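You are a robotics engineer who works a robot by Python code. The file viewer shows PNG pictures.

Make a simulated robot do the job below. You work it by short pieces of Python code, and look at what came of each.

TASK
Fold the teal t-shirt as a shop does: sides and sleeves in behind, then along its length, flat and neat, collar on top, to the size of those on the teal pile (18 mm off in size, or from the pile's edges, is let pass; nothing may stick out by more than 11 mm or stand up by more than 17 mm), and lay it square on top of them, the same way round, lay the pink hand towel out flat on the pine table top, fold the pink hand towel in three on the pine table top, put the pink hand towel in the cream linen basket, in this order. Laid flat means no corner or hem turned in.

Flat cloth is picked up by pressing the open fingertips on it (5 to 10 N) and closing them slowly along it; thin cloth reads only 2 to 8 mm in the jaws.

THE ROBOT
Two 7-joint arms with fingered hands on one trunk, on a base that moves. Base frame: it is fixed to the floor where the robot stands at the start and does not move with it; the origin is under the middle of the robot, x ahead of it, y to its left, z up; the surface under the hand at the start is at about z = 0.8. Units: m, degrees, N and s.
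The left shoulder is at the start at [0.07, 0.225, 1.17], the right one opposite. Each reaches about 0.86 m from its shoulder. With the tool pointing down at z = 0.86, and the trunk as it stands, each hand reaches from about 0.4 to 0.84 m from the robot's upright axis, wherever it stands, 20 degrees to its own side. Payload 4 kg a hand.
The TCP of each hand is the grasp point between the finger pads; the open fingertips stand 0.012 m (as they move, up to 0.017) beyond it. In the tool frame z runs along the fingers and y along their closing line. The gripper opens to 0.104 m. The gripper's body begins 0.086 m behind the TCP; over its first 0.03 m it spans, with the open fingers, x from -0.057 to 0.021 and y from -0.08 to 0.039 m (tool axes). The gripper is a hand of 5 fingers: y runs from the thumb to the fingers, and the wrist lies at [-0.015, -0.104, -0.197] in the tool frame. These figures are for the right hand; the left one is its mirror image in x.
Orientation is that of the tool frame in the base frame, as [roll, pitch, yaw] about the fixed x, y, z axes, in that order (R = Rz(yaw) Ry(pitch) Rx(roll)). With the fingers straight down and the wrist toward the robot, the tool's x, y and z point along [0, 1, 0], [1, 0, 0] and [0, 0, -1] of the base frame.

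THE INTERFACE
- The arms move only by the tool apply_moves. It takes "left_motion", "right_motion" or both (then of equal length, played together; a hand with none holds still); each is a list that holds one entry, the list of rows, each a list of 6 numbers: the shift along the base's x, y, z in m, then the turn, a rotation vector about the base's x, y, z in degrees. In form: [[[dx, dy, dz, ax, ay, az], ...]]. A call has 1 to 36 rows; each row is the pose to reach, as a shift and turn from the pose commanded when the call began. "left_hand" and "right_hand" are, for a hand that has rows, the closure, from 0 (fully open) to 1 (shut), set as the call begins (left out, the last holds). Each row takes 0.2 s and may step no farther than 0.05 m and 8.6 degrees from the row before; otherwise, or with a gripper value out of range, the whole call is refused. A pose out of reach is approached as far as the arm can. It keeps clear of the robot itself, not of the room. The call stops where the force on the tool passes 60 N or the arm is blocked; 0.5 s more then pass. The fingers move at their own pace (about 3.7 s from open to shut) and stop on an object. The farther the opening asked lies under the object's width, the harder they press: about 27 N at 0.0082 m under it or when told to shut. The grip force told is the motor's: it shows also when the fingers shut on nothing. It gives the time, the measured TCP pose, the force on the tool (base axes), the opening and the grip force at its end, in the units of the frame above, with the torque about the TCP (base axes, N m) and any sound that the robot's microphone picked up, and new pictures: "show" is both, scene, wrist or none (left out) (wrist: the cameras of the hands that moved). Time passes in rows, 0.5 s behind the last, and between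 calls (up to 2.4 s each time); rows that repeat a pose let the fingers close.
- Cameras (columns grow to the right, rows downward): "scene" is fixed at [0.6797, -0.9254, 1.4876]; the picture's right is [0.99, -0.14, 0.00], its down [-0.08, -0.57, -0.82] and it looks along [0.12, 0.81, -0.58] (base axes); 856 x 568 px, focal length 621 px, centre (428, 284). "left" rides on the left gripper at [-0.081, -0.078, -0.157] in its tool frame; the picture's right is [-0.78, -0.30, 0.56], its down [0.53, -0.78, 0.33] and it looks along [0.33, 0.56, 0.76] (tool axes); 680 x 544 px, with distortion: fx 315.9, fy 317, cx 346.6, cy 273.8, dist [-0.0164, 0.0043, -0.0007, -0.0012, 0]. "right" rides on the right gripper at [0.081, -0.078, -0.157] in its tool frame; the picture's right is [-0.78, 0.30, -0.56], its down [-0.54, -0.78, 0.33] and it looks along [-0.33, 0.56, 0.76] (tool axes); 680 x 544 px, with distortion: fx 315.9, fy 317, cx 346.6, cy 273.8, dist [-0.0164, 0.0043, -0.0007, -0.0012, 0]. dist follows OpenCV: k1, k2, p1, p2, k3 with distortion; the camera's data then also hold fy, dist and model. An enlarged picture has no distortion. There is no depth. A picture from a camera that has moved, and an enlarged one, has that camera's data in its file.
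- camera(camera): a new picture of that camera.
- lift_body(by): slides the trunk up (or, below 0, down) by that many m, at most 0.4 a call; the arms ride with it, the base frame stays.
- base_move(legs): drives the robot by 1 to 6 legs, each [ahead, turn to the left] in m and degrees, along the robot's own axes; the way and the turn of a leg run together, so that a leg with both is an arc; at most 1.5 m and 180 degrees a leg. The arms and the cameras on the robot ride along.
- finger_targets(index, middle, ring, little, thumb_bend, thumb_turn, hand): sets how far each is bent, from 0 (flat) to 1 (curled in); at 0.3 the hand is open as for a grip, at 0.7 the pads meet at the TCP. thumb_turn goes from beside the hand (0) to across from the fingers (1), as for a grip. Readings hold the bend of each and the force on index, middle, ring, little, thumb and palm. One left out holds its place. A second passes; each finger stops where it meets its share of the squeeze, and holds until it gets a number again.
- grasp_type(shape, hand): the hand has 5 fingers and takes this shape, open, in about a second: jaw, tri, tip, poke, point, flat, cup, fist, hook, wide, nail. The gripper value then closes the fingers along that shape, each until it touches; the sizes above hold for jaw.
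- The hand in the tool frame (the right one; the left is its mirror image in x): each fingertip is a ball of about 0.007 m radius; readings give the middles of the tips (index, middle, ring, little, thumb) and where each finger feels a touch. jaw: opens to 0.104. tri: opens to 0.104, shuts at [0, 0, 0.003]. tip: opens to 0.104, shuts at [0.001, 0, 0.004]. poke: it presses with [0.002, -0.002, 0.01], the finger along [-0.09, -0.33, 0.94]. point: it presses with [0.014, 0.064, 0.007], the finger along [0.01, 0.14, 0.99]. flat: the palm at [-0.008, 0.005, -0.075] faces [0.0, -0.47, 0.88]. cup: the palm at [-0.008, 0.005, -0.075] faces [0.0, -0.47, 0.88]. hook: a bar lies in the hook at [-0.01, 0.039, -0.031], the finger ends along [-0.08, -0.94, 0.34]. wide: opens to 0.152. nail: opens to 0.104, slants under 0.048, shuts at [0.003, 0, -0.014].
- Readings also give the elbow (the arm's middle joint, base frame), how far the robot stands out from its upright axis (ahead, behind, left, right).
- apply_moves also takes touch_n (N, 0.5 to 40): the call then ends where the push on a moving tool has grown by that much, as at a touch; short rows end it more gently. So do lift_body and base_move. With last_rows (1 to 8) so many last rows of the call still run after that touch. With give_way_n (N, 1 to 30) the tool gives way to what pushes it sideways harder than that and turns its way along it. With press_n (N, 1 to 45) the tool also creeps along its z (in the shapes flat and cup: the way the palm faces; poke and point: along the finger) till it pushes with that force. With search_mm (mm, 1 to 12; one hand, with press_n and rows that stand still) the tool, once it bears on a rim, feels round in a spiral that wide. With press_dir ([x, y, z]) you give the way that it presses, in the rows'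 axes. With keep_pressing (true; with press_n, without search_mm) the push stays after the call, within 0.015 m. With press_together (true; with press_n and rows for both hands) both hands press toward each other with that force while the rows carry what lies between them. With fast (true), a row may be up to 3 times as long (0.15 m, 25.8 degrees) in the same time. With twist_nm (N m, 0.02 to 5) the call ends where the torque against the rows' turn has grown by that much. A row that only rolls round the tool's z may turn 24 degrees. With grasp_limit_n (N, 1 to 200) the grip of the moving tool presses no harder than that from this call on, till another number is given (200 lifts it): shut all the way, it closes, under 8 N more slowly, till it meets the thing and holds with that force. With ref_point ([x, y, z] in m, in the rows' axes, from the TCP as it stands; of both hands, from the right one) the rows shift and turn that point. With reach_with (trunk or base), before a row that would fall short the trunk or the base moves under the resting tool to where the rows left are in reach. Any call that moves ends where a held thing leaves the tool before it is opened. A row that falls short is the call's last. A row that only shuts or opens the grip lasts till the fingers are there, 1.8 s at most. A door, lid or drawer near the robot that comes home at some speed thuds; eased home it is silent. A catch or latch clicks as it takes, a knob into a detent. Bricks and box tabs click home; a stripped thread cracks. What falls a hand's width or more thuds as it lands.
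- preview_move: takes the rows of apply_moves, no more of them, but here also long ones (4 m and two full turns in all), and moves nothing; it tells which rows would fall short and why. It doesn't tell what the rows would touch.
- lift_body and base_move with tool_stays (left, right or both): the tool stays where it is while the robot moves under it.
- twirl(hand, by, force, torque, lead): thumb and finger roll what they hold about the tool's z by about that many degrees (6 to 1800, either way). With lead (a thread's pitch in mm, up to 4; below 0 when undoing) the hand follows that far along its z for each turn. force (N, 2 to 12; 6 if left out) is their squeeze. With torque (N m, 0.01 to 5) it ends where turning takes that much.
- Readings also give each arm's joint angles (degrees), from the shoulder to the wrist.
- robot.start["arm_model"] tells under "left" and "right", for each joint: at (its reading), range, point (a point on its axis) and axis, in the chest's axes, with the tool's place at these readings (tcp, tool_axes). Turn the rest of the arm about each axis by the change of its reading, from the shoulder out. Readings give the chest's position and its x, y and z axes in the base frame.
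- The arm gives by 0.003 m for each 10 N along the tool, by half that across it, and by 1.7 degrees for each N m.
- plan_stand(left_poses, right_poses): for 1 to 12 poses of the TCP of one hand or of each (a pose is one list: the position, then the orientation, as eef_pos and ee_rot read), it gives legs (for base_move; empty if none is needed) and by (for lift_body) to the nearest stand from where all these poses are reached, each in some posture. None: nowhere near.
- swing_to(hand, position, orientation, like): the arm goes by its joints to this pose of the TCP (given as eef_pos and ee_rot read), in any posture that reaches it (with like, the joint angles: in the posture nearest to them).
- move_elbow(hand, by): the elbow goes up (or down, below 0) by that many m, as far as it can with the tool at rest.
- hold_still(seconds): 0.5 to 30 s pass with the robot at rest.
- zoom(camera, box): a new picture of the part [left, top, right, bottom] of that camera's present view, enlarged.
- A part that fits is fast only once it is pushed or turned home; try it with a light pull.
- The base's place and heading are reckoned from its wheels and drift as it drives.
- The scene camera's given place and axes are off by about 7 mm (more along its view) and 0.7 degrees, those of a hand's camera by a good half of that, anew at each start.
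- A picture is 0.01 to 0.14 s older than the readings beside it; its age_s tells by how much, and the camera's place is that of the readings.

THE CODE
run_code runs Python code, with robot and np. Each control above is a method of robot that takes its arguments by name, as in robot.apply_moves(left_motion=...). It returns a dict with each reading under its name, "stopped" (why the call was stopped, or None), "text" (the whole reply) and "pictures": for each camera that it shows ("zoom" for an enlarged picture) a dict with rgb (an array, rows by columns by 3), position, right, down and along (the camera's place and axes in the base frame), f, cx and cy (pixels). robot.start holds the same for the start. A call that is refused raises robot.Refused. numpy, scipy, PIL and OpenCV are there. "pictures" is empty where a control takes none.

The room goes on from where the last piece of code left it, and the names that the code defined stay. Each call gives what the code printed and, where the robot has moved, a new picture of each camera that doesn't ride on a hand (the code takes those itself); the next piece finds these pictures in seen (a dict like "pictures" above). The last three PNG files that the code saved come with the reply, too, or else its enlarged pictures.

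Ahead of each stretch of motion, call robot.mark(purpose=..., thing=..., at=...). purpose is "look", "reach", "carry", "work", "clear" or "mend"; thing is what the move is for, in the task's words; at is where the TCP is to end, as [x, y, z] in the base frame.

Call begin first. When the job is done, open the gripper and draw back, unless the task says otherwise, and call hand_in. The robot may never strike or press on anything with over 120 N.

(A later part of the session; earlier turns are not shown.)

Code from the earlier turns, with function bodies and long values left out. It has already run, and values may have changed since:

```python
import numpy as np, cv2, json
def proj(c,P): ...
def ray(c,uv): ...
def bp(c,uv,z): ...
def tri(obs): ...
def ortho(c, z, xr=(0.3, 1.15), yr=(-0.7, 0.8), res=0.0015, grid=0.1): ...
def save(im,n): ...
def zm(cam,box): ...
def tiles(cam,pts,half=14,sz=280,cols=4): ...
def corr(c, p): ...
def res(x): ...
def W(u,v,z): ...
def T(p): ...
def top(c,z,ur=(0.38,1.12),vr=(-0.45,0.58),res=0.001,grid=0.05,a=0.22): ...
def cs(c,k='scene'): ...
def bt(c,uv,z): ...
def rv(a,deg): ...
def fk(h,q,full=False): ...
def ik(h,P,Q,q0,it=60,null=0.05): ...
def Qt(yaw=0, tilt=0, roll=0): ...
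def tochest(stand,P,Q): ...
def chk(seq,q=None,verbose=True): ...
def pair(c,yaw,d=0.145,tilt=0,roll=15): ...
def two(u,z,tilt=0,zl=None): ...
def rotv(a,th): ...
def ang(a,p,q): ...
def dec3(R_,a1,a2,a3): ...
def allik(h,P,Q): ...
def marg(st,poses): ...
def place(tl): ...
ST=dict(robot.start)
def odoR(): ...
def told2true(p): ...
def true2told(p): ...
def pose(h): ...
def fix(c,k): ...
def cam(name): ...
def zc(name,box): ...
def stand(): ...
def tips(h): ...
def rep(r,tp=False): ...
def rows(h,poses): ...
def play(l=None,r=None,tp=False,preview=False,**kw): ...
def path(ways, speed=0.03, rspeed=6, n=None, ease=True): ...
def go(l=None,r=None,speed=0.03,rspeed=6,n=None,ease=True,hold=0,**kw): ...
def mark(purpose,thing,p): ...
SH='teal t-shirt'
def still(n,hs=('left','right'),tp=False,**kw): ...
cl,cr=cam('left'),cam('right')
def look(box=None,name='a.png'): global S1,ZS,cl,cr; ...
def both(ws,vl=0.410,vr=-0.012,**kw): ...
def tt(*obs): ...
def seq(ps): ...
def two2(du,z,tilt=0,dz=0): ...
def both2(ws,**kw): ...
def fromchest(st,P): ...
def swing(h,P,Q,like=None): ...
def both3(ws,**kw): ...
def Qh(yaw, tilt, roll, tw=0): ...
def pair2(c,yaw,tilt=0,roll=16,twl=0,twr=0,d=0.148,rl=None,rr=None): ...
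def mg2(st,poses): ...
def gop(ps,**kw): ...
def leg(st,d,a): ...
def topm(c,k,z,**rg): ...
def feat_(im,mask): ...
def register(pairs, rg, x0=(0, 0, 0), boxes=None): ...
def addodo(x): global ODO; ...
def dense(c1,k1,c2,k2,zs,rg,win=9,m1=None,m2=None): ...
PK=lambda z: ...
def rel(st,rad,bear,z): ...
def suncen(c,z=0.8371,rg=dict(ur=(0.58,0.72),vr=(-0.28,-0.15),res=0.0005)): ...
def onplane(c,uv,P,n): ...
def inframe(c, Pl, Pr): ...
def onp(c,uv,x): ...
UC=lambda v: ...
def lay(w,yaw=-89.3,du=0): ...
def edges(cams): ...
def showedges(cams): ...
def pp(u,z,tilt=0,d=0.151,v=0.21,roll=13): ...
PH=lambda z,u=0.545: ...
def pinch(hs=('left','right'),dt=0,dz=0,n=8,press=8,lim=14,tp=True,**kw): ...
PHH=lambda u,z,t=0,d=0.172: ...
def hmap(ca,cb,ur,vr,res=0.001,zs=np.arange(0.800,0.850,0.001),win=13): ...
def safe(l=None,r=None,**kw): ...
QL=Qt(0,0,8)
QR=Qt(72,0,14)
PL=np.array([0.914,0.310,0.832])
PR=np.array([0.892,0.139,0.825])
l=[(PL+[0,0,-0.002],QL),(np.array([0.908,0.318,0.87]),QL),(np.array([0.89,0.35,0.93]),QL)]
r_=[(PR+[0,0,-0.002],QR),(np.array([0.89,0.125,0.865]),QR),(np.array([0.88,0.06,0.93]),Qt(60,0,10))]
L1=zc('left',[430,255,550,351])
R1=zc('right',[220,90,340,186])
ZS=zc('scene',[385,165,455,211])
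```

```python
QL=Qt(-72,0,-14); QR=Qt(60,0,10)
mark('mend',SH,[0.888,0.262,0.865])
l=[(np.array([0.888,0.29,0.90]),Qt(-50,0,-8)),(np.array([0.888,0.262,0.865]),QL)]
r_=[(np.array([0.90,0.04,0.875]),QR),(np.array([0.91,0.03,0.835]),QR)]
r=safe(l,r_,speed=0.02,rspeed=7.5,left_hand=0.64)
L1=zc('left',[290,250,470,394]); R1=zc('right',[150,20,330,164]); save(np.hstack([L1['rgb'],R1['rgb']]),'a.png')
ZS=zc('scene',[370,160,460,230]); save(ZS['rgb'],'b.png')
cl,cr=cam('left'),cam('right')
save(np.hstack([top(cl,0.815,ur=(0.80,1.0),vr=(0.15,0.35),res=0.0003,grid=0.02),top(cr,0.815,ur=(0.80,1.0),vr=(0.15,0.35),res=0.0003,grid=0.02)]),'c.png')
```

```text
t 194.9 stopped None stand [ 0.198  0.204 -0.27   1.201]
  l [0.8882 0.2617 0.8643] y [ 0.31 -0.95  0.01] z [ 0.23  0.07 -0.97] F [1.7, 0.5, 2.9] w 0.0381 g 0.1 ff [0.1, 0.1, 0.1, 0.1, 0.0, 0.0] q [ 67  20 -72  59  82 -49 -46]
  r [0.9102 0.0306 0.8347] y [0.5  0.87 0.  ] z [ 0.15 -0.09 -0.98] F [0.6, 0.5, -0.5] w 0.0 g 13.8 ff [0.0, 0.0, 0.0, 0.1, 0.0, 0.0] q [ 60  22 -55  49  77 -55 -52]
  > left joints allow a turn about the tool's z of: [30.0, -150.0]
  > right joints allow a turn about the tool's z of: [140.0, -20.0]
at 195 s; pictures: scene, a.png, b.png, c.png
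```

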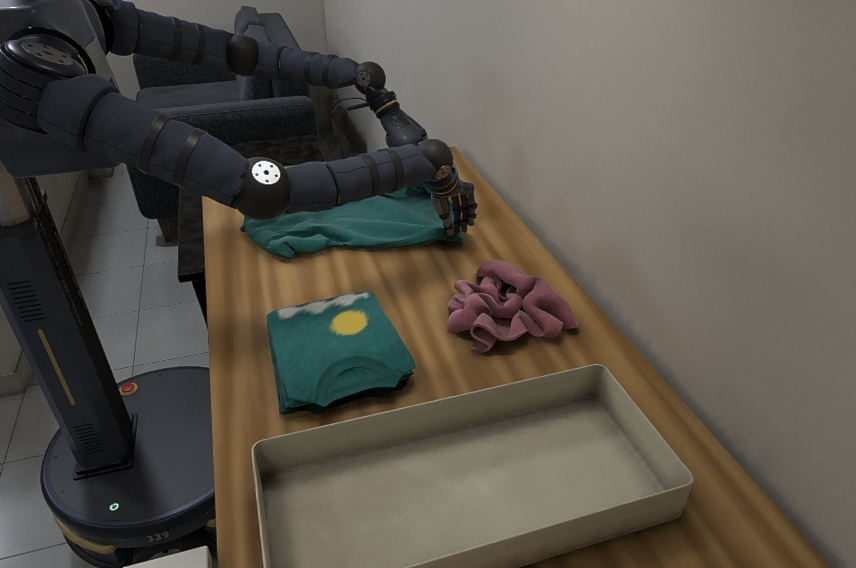

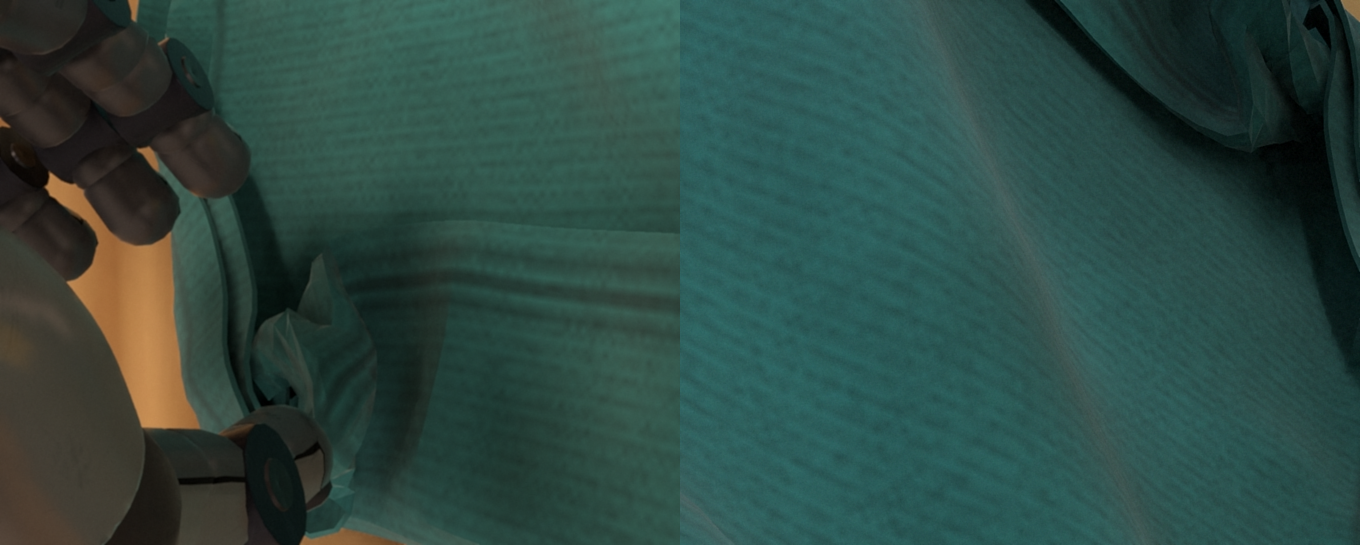

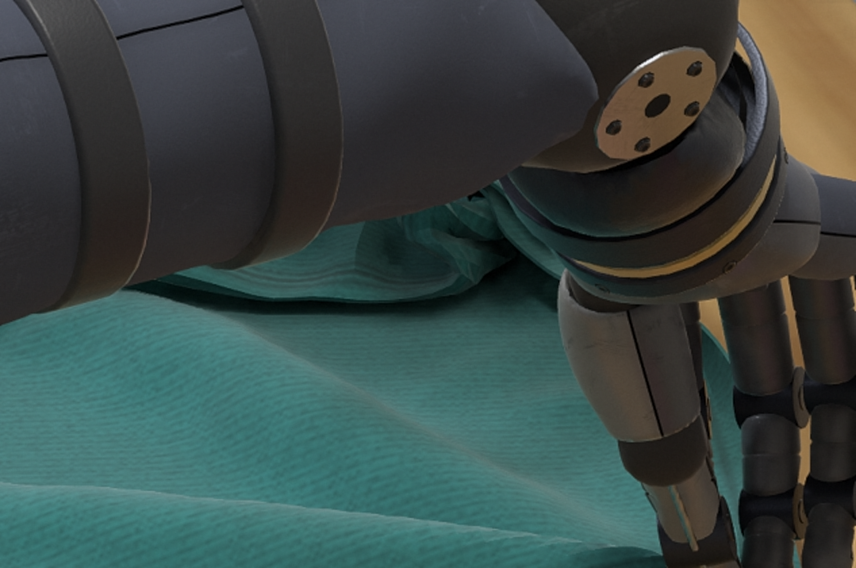

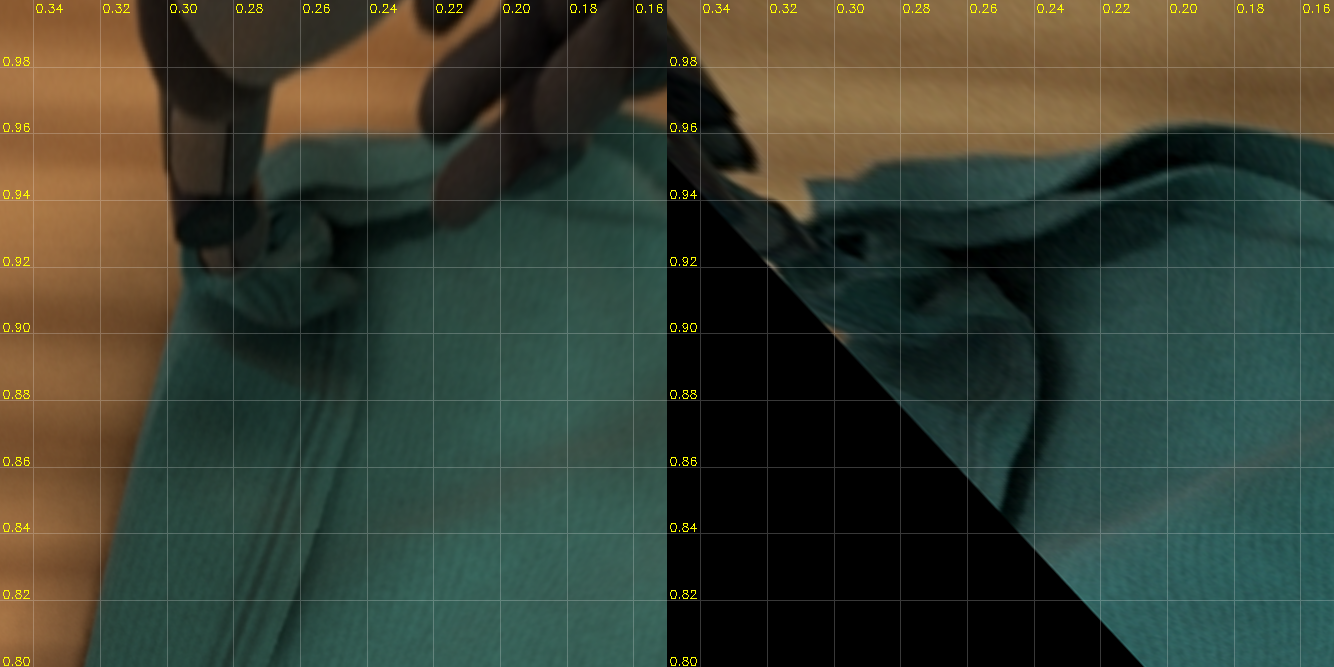

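```python
PL=np.array([0.893,0.249,0.8190])
mark('mend',SH,PL)
r=safe([(PL+[0,0,0.02],QL),(PL,QL)],None,speed=0.012,tp=True)
L0=zc('left',[270,260,450,404])
r=play([(PL,QL)]*8,None,left_hand=1,grasp_limit_n=20,tp=True)
L1=zc('left',[270,260,450,404]); save(np.hstack([L0['rgb'],L1['rgb']]),'a.png')
R1=zc('right',[150,0,330,144]); save(R1['rgb'],'b.png')
```

```text
t 196.8 stopped None stand [ 0.198  0.204 -0.27   1.202]
  l [0.8927 0.2495 0.8195] y [ 0.31 -0.95 -0.  ] z [ 0.23  0.08 -0.97] F [2.2, 0.5, 1.4] w 0.0381 g 0.0 ff [0.0, 0.1, 0.0, 0.0, 0.0, 0.0] q [ 65  15 -74  50  84 -45 -51]
    tips [[0.8959, 0.2231, 0.8143], [0.9127, 0.2286, 0.8184], [0.9265, 0.2332, 0.8261], [0.9376, 0.2344, 0.8415], [0.8853, 0.2747, 0.8169]]
  r [0.9103 0.0306 0.8345] y [0.5  0.87 0.  ] z [ 0.15 -0.09 -0.98] F [0.6, 0.1, -0.9] w 0.0 g 14.3 ff [0.0, 0.1, 0.0, 0.1, 0.1, 0.0] q [ 60  22 -55  48  77 -55 -52]
    tips [[0.9055, 0.0365, 0.829], [0.9213, 0.0269, 0.8319], [0.9343, 0.0171, 0.839], [0.9454, 0.0114, 0.8546], [0.9065, 0.0228, 0.8303]]
  > left joints allow a turn about the tool's z of: [20.0, -140.0]
t 198.9 stopped None stand [ 0.198  0.204 -0.27   1.202]
  l [0.8932 0.2485 0.8187] y [ 0.31 -0.95 -0.  ] z [ 0.23  0.08 -0.97] F [2.0, 0.8, 1.9] w 0.0 g 10.9 ff [0.0, 0.0, 0.0, 0.0, 0.1, 0.0] q [ 65  15 -74  50  84 -45 -51]
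    tips [[0.8889, 0.2448, 0.814], [0.9039, 0.2518, 0.8176], [0.9194, 0.2579, 0.8247], [0.9292, 0.259, 0.8394], [0.8932, 0.2553, 0.8151]]
  r [0.9104 0.0305 0.8345] y [0.5  0.87 0.  ] z [ 0.15 -0.09 -0.98] F [0.6, 0.2, -0.8] w 0.0 g 14.1 ff [0.0, 0.0, 0.0, 0.0, 0.0, 0.0] q [ 60  22 -55  48  77 -55 -52]
    tips [[0.9056, 0.0364, 0.829], [0.9214, 0.0268, 0.8319], [0.9344, 0.017, 0.839], [0.9455, 0.0113, 0.8546], [0.9066, 0.0227, 0.8303]]
  > left joints allow a turn about the tool's z of: [20.0, -140.0]
at 199 s; pictures: scene, a.png, b.png
```

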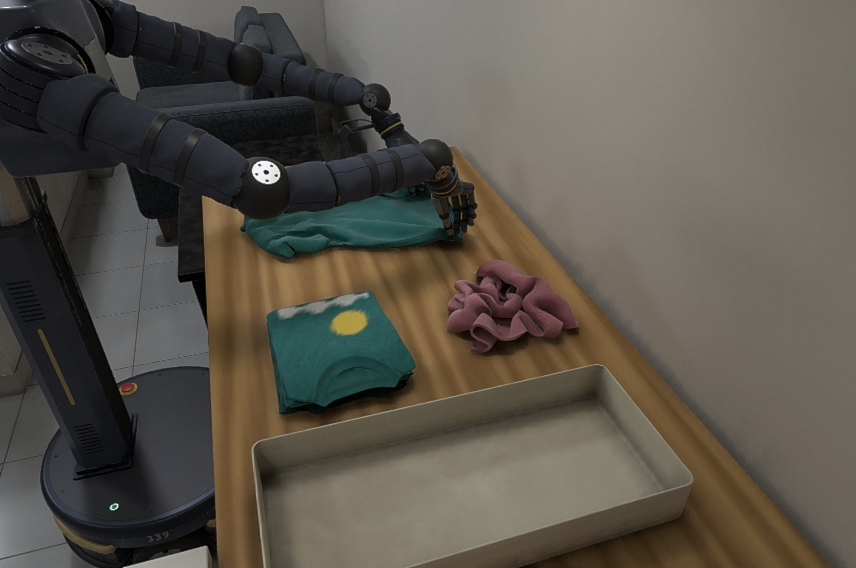

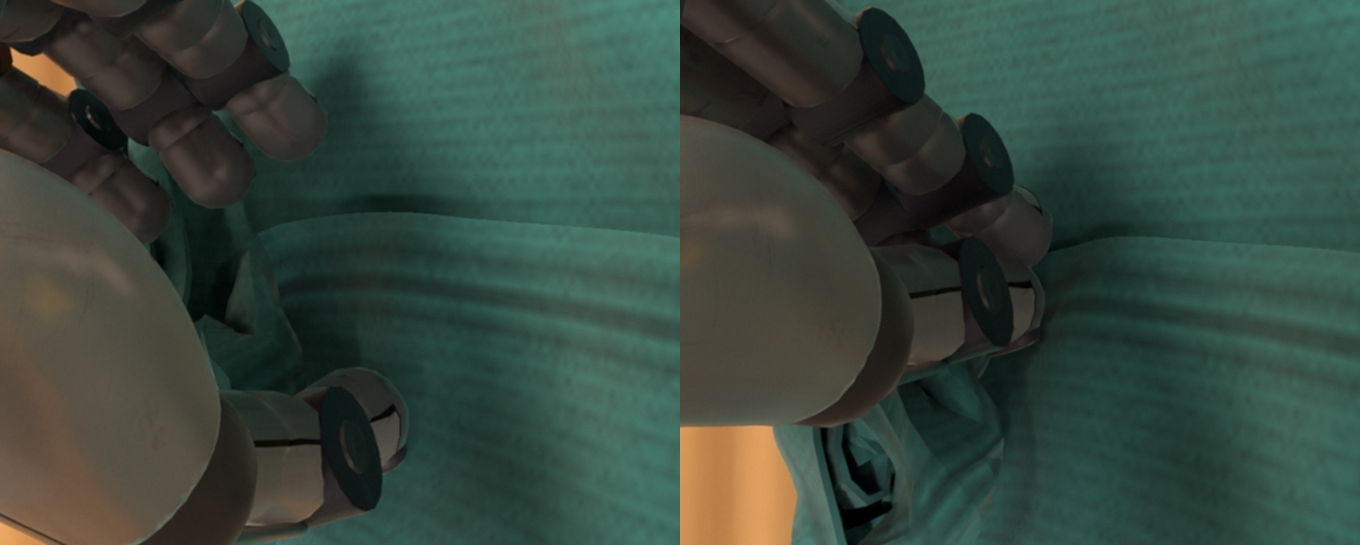

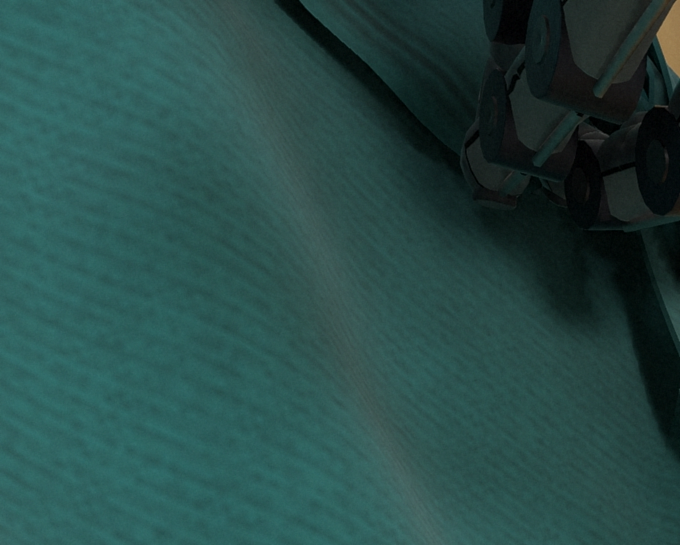

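```python
r=safe([(PL+[0,0.002,0.012],QL),(PL+[-0.002,0.012,0.032],QL)],None,speed=0.012)
L1=zc('left',[270,260,450,404]); R1=zc('right',[150,0,330,144]); save(np.hstack([L1['rgb'],R1['rgb']]),'a.png')
```

```text
t 200.4 stopped None stand [ 0.198  0.204 -0.27   1.202]
  l [0.8908 0.2613 0.8512] y [ 0.31 -0.95 -0.  ] z [ 0.23  0.08 -0.97] F [1.8, 0.0, 0.7] w 0.0 g 6.2 ff [0.0, 0.0, 0.1, 0.0, 0.1, 0.0] q [ 67  19 -74  56  83 -48 -48]
  r [0.9103 0.0306 0.8346] y [0.5  0.87 0.  ] z [ 0.15 -0.09 -0.98] F [0.6, 0.1, -0.7] w 0.0 g 14.2 ff [0.1, 0.0, 0.1, 0.0, 0.0, 0.1] q [ 60  22 -55  48  77 -55 -52]
  > left joints allow a turn about the tool's z of: [30.0, -150.0]
at 201 s; pictures: scene, a.png
```

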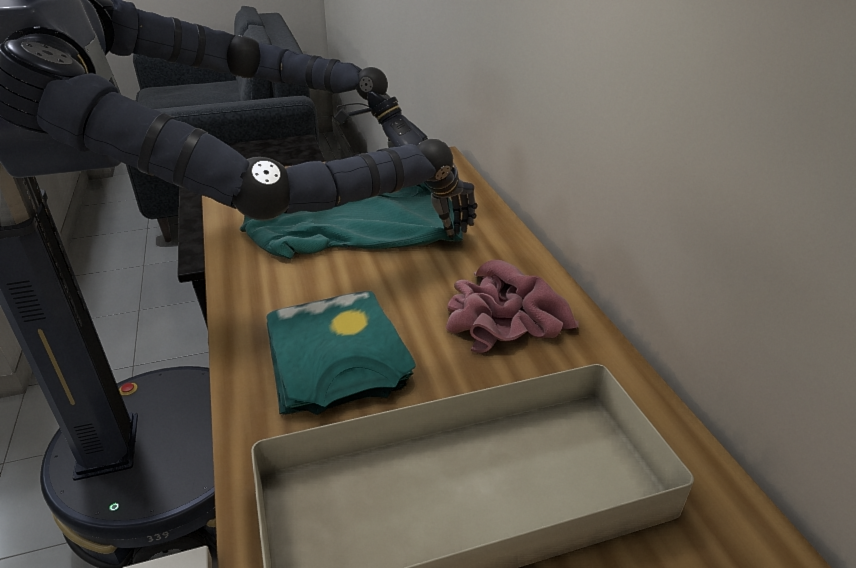

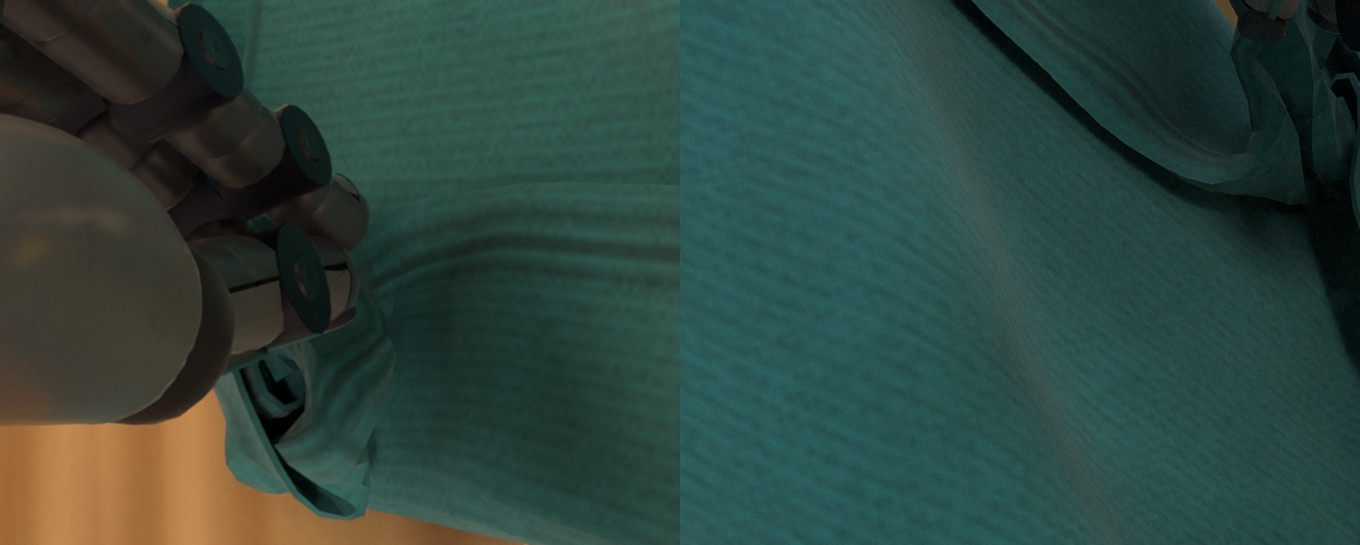

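```python
L1=zc('left',[315,325,410,401]); im=L1['rgb'].astype(float); im=np.uint8(np.clip((im/110)**0.8*255,0,255))
R1=zc('right',[250,0,360,88]); im2=np.uint8(np.clip((R1['rgb'].astype(float)/90)**0.7*255,0,255))
save(np.hstack([im,im2]),'a.png')
ZS=zc('scene',[385,175,440,211]); save(np.uint8(np.clip((ZS['rgb'].astype(float)/110)**0.8*255,0,255)),'b.png')
```

```text
at 203 s; pictures: a.png, b.png
```

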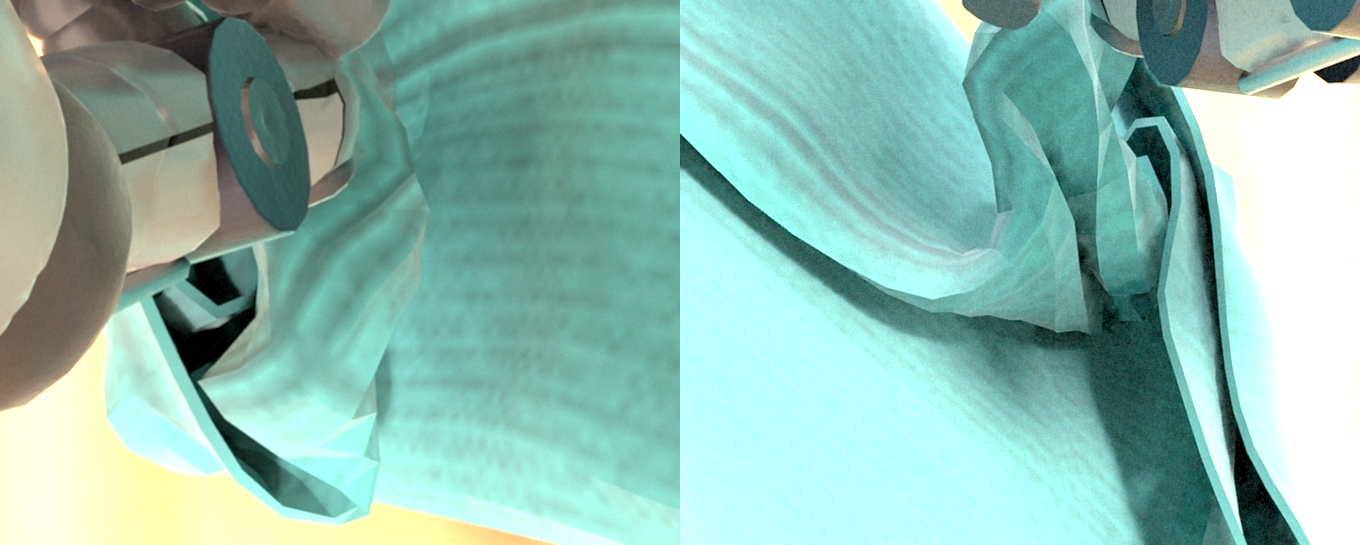

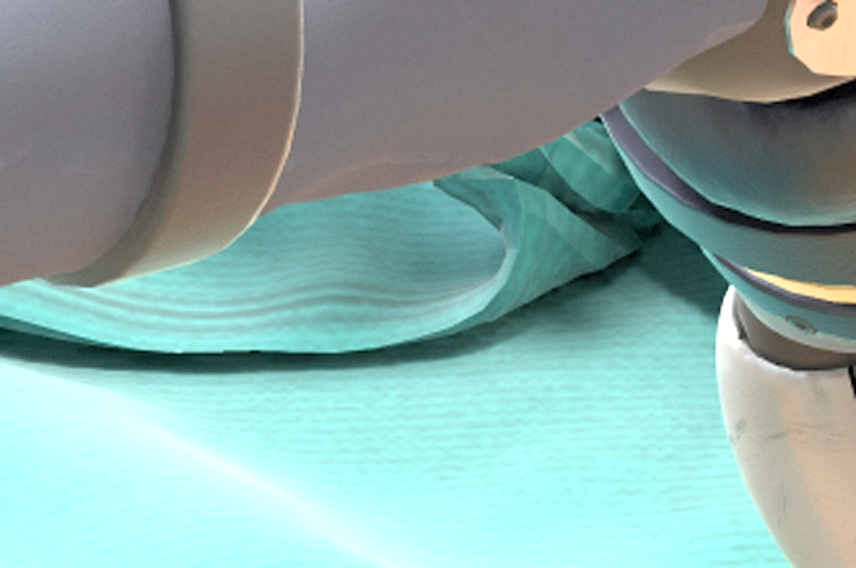

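```python
L1=zc('left',[290,250,530,442]); R1=zc('right',[130,0,340,168])
en=lambda im,k=110: np.uint8(np.clip((im.astype(float)/k)**0.8*200,0,255))
save(np.hstack([en(L1['rgb']),en(R1['rgb'])]),'a.png')
ims=[]
for z in (0.808,0.813,0.818):
    ims.append(np.vstack([en(top(c,z,ur=(0.82,0.95),vr=(0.21,0.32),res=0.00025,grid=0.01)) for c in (L1,R1)]))
save(np.hstack(ims),'b.png')
```

```text
at 205 s; pictures: a.png, b.png
```

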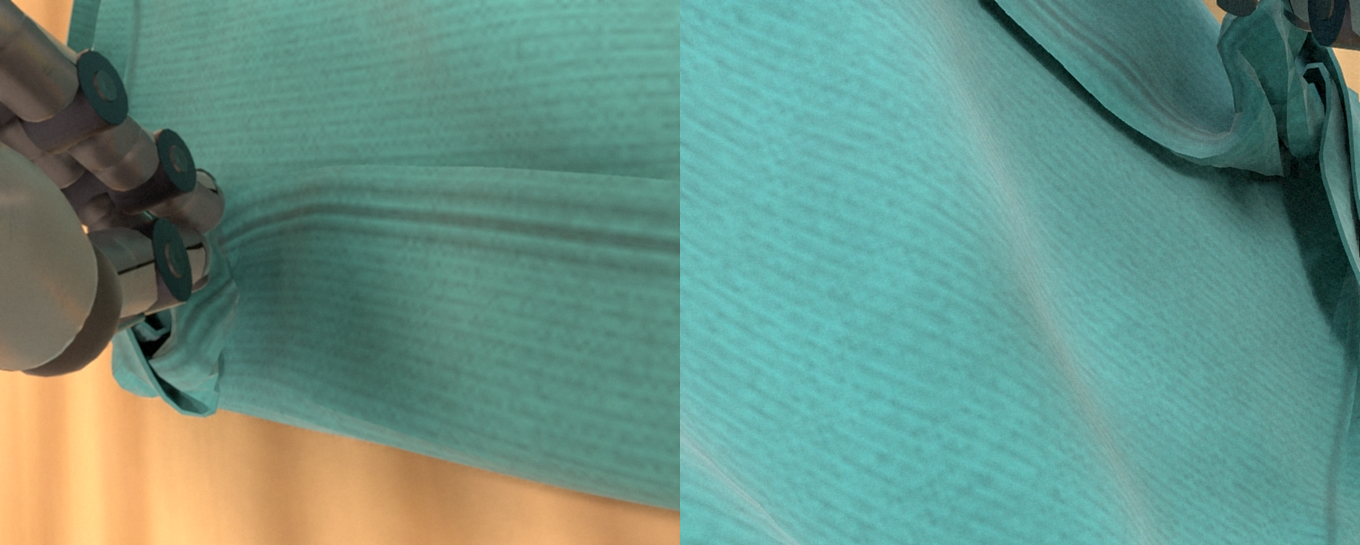

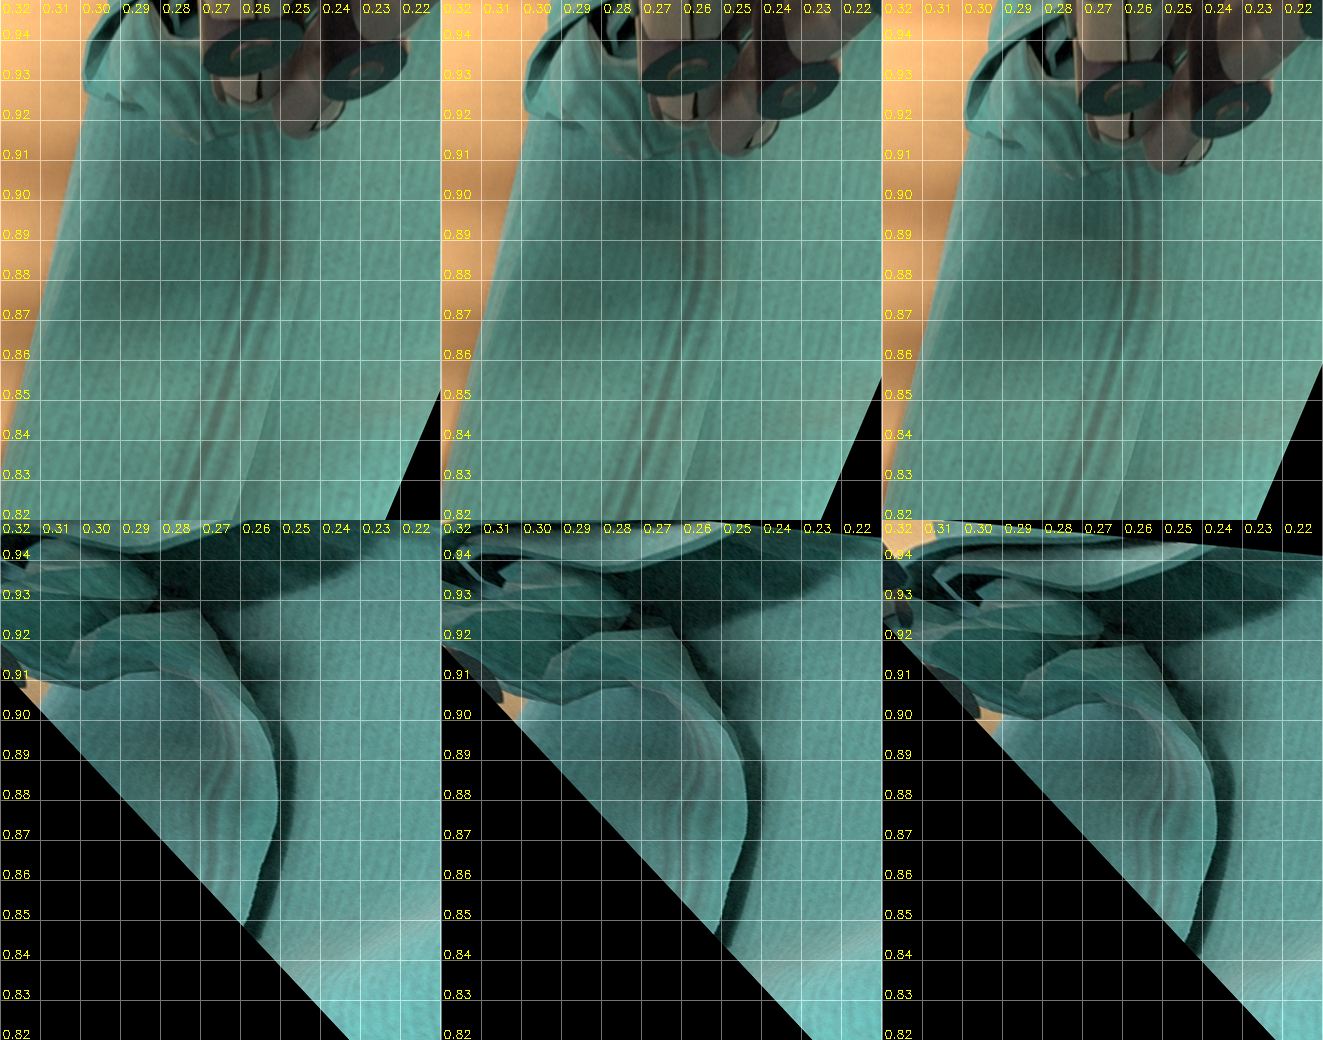

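```python
tt((L1,(238,297)),(R1,(1219-680,45))); tt((L1,(218,243)),(R1,(1234-680,133))); tt((L1,(150,337)),(R1,(1312-680,78)))
r=rep(robot.grasp_type(shape='tip',hand='left'),True)
print(np.round(ST['left_fingertips'],4))
QL=Qt(-45,0,-6); PL=np.array([0.905,0.254,0.8190])
mark('mend',SH,PL)
r=safe([(PL+[0,0,0.036],QL)],None,speed=0.015,rspeed=6,left_hand=0.66,hold=2,tp=True)
print(np.round(ST['left_fingertips'],4))
L1=zc('left',[290,250,470,394]); R1=zc('right',[200,0,380,144])
save(np.hstack([en(L1['rgb']),en(R1['rgb'])]),'a.png')
save(np.hstack([en(top(c,0.82,ur=(0.86,0.96),vr=(0.21,0.32),res=0.0002,grid=0.01)) for c in (L1,R1)]),'b.png')
```

```text
[0.8982 0.274  0.8239] [[6.7, -1.1], [6.8, -0.4]]
[0.9067 0.2589 0.8184] [[9.1, -1.5], [9.5, -0.7]]
[0.9237 0.28   0.8295] [[8.0, -1.1], [7.8, -1.2]]
t 208.1 stopped None stand [ 0.198  0.204 -0.27   1.202]
  l [0.891  0.2612 0.8512] y [ 0.31 -0.95 -0.  ] z [ 0.23  0.08 -0.97] F [1.9, 0.0, 0.8] w 0.0944 g 0.0 ff [0.1, 0.0, 0.0, 0.0, 0.0, 0.0] q [ 67  19 -74  56  83 -48 -48]
    tips [[0.9068, 0.2078, 0.8462], [0.8879, 0.2654, 0.896], [0.8989, 0.2709, 0.91], [0.9081, 0.2757, 0.9165], [0.8747, 0.3161, 0.85]]
  r [0.9104 0.0305 0.8345] y [0.5  0.87 0.  ] z [ 0.15 -0.09 -0.98] F [0.7, 0.2, -0.8] w 0.0 g 14.0 ff [0.0, 0.0, 0.1, 0.0, 0.1, 0.0] q [ 60  22 -55  48  77 -55 -52]
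    tips [[0.9056, 0.0364, 0.829], [0.9214, 0.0268, 0.8319], [0.9344, 0.017, 0.839], [0.9455, 0.0113, 0.8546], [0.9066, 0.0227, 0.8303]]
[[-0.0026  0.0557  0.0043]
 [ 0.0093 -0.0051 -0.0438]
 [ 0.0245 -0.007  -0.0545]
 [ 0.036  -0.0087 -0.0583]
 [ 0.0012 -0.0573  0.0017]]
t 210.4 stopped None stand [ 0.198  0.204 -0.27   1.202]
  l [0.9051 0.2542 0.8552] y [ 0.71 -0.71  0.  ] z [ 0.07  0.07 -0.99] F [1.3, 0.3, 1.3] w 0.0364 g 0.1 ff [0.0, 0.0, 0.1, 0.1, 0.1, 0.1] q [ 69  16 -76  55  68 -47  -9]
    tips [[0.9228, 0.2361, 0.8516], [0.9056, 0.2595, 0.9032], [0.9134, 0.2726, 0.9124], [0.9206, 0.2811, 0.9209], [0.8875, 0.2719, 0.8522]]
  r [0.9103 0.0306 0.8346] y [0.5  0.87 0.  ] z [ 0.15 -0.09 -0.98] F [0.5, 0.2, -1.0] w 0.0 g 14.5 ff [0.1, 0.1, 0.0, 0.1, 0.0, 0.1] q [ 60  22 -55  48  77 -55 -52]
    tips [[0.9055, 0.0365, 0.8291], [0.9213, 0.0269, 0.832], [0.9343, 0.0171, 0.8391], [0.9454, 0.0114, 0.8547], [0.9065, 0.0228, 0.8304]]
  > left joints allow a turn about the tool's z of: [30.0, -100.0]
[[-0.0007  0.0253  0.0036]
 [ 0.009  -0.0032 -0.0473]
 [ 0.0247 -0.0069 -0.055 ]
 [ 0.0366 -0.0078 -0.0623]
 [-0.0002 -0.025   0.0029]]
at 210 s; pictures: scene, a.png, b.png
```

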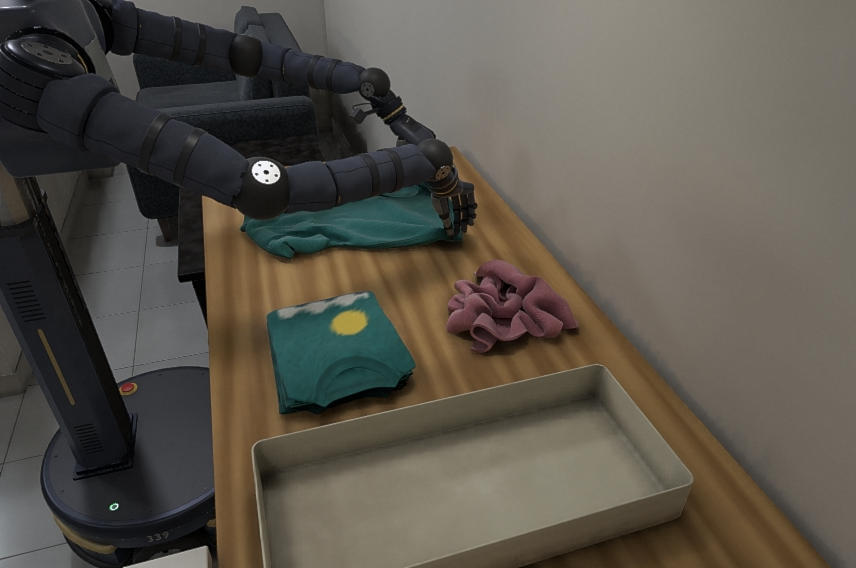

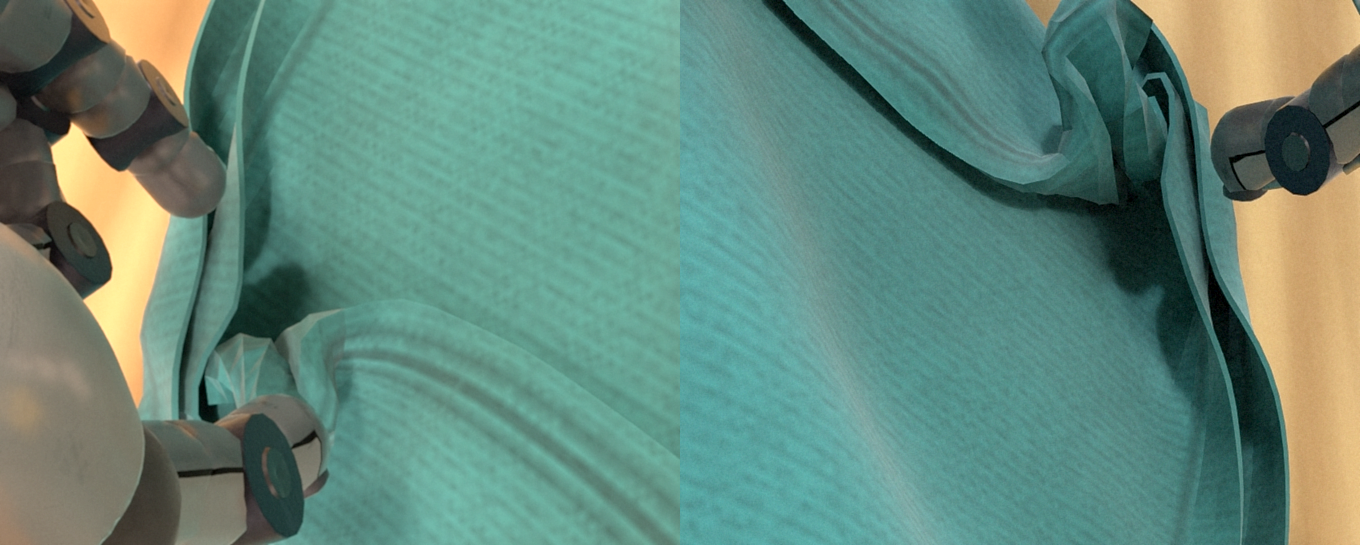

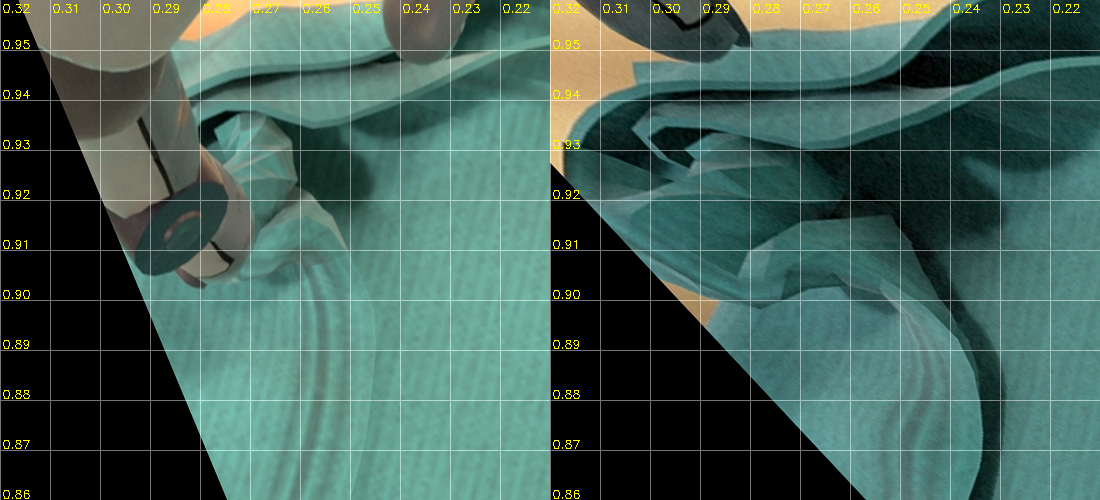

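```python
PL=np.array([0.908,0.265,0.8168])
mark('mend',SH,PL)
r=safe([(PL+[-0.001,-0.002,0.02],QL),(PL,QL)],None,speed=0.012,tp=False)
L0=zc('left',[270,260,450,404])
r=play([(PL,QL)]*8,None,left_hand=1,grasp_limit_n=20,tp=True)
L1=zc('left',[270,260,450,404]); save(np.hstack([en(L0['rgb']),en(L1['rgb'])]),'a.png')
R1=zc('right',[200,0,380,144]); save(en(R1['rgb']),'b.png')
```

```text
t 211.8 stopped None stand [ 0.198  0.204 -0.27   1.202]
  l [0.908  0.2647 0.8161] y [ 0.71 -0.71  0.  ] z [ 0.07  0.07 -0.99] F [2.3, 2.1, 2.3] w 0.0364 g 0.1 ff [0.0, 0.1, 0.0, 0.0, 0.0, 0.0] q [ 66  15 -77  49  71 -42 -14]
  r [0.9104 0.0305 0.8345] y [0.5  0.87 0.  ] z [ 0.15 -0.09 -0.98] F [0.5, 0.1, -0.8] w 0.0 g 13.6 ff [0.0, 0.0, 0.0, 0.1, 0.1, 0.0] q [ 60  22 -55  48  77 -55 -52]
  > left joints allow a turn about the tool's z of: [20.0, -100.0]
t 213.9 stopped None stand [ 0.198  0.204 -0.27   1.202]
  l [0.9082 0.2645 0.8172] y [ 0.7  -0.71 -0.  ] z [ 0.08  0.08 -0.99] F [2.0, 1.2, 0.9] w 0.0 g 20.0 ff [0.0, 0.0, 0.0, 0.1, 0.0, 0.1] q [ 66  15 -77  49  71 -43 -14]
    tips [[0.9105, 0.2603, 0.8121], [0.9087, 0.2694, 0.8652], [0.9166, 0.2824, 0.8746], [0.9238, 0.2908, 0.8831], [0.9026, 0.271, 0.813]]
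  r [0.9103 0.0305 0.8345] y [0.5  0.87 0.  ] z [ 0.15 -0.09 -0.98] F [0.5, 0.3, -0.8] w 0.0 g 14.4 ff [0.0, 0.1, 0.1, 0.0, 0.0, 0.0] q [ 60  22 -55  48  77 -55 -52]
    tips [[0.9055, 0.0364, 0.829], [0.9213, 0.0268, 0.8319], [0.9342, 0.017, 0.839], [0.9453, 0.0112, 0.8546], [0.9065, 0.0227, 0.8303]]
  > left joints allow a turn about the tool's z of: [20.0, -100.0]
at 214 s; pictures: scene, a.png, b.png
```

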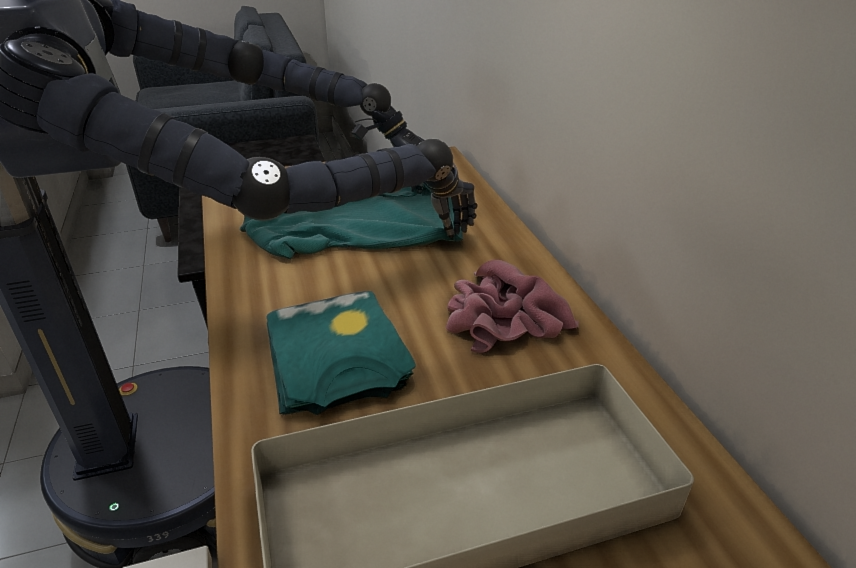

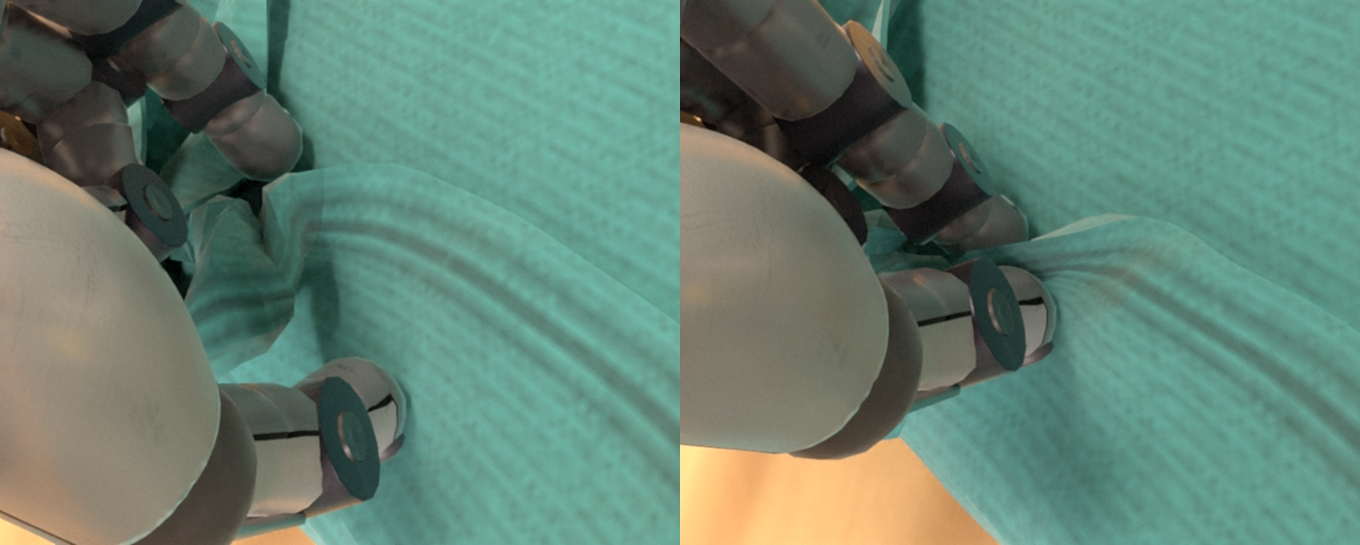

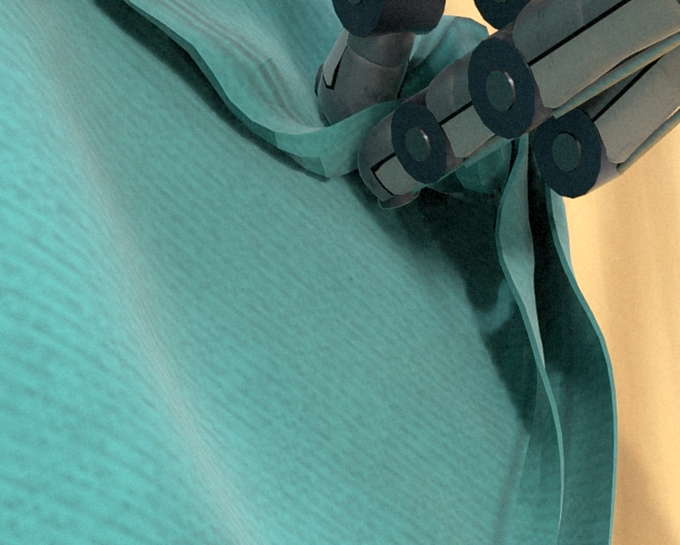

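```python
mark('mend',SH,[0.895,0.365,0.89])
l=[(PL+[0,0.006,0.025],QL),(np.array([0.90,0.31,0.885]),QL),(np.array([0.895,0.365,0.89]),QL)]
r_=[(np.array([0.91,0.03,0.845]),QR),(np.array([0.905,0.03,0.875]),QR),(np.array([0.90,0.03,0.89]),QR)]
r=safe(l,r_,speed=0.014)
look(box=[200,100,480,286])
L1=zc('left',[290,200,500,368]); R1=zc('right',[200,0,400,160]); save(np.hstack([en(L1['rgb']),en(R1['rgb'])]),'c.png')
```

```text
t 217.3 stopped None stand [ 0.198  0.204 -0.27   1.201]
  l [0.895  0.3653 0.8898] y [ 0.71 -0.71 -0.  ] z [ 0.07  0.07 -1.  ] F [2.3, -2.9, 0.8] w 0.0 g 19.1 ff [0.1, 0.0, 0.0, 0.0, 0.0, 0.0] q [ 70  32 -74  65  77 -51 -16]
  r [0.9003 0.0308 0.8902] y [0.5  0.87 0.  ] z [ 0.15 -0.09 -0.98] F [0.7, 2.3, -1.1] w 0.0 g 14.2 ff [0.0, 0.1, 0.0, 0.0, 0.1, 0.1] q [ 63  27 -57  59  76 -59 -44]
  > left joints allow a turn about the tool's z of: [40.0, -130.0]
  > right joints allow a turn about the tool's z of: [150.0, -30.0]
at 218 s; pictures: scene, a.png, b.png, c.png
```

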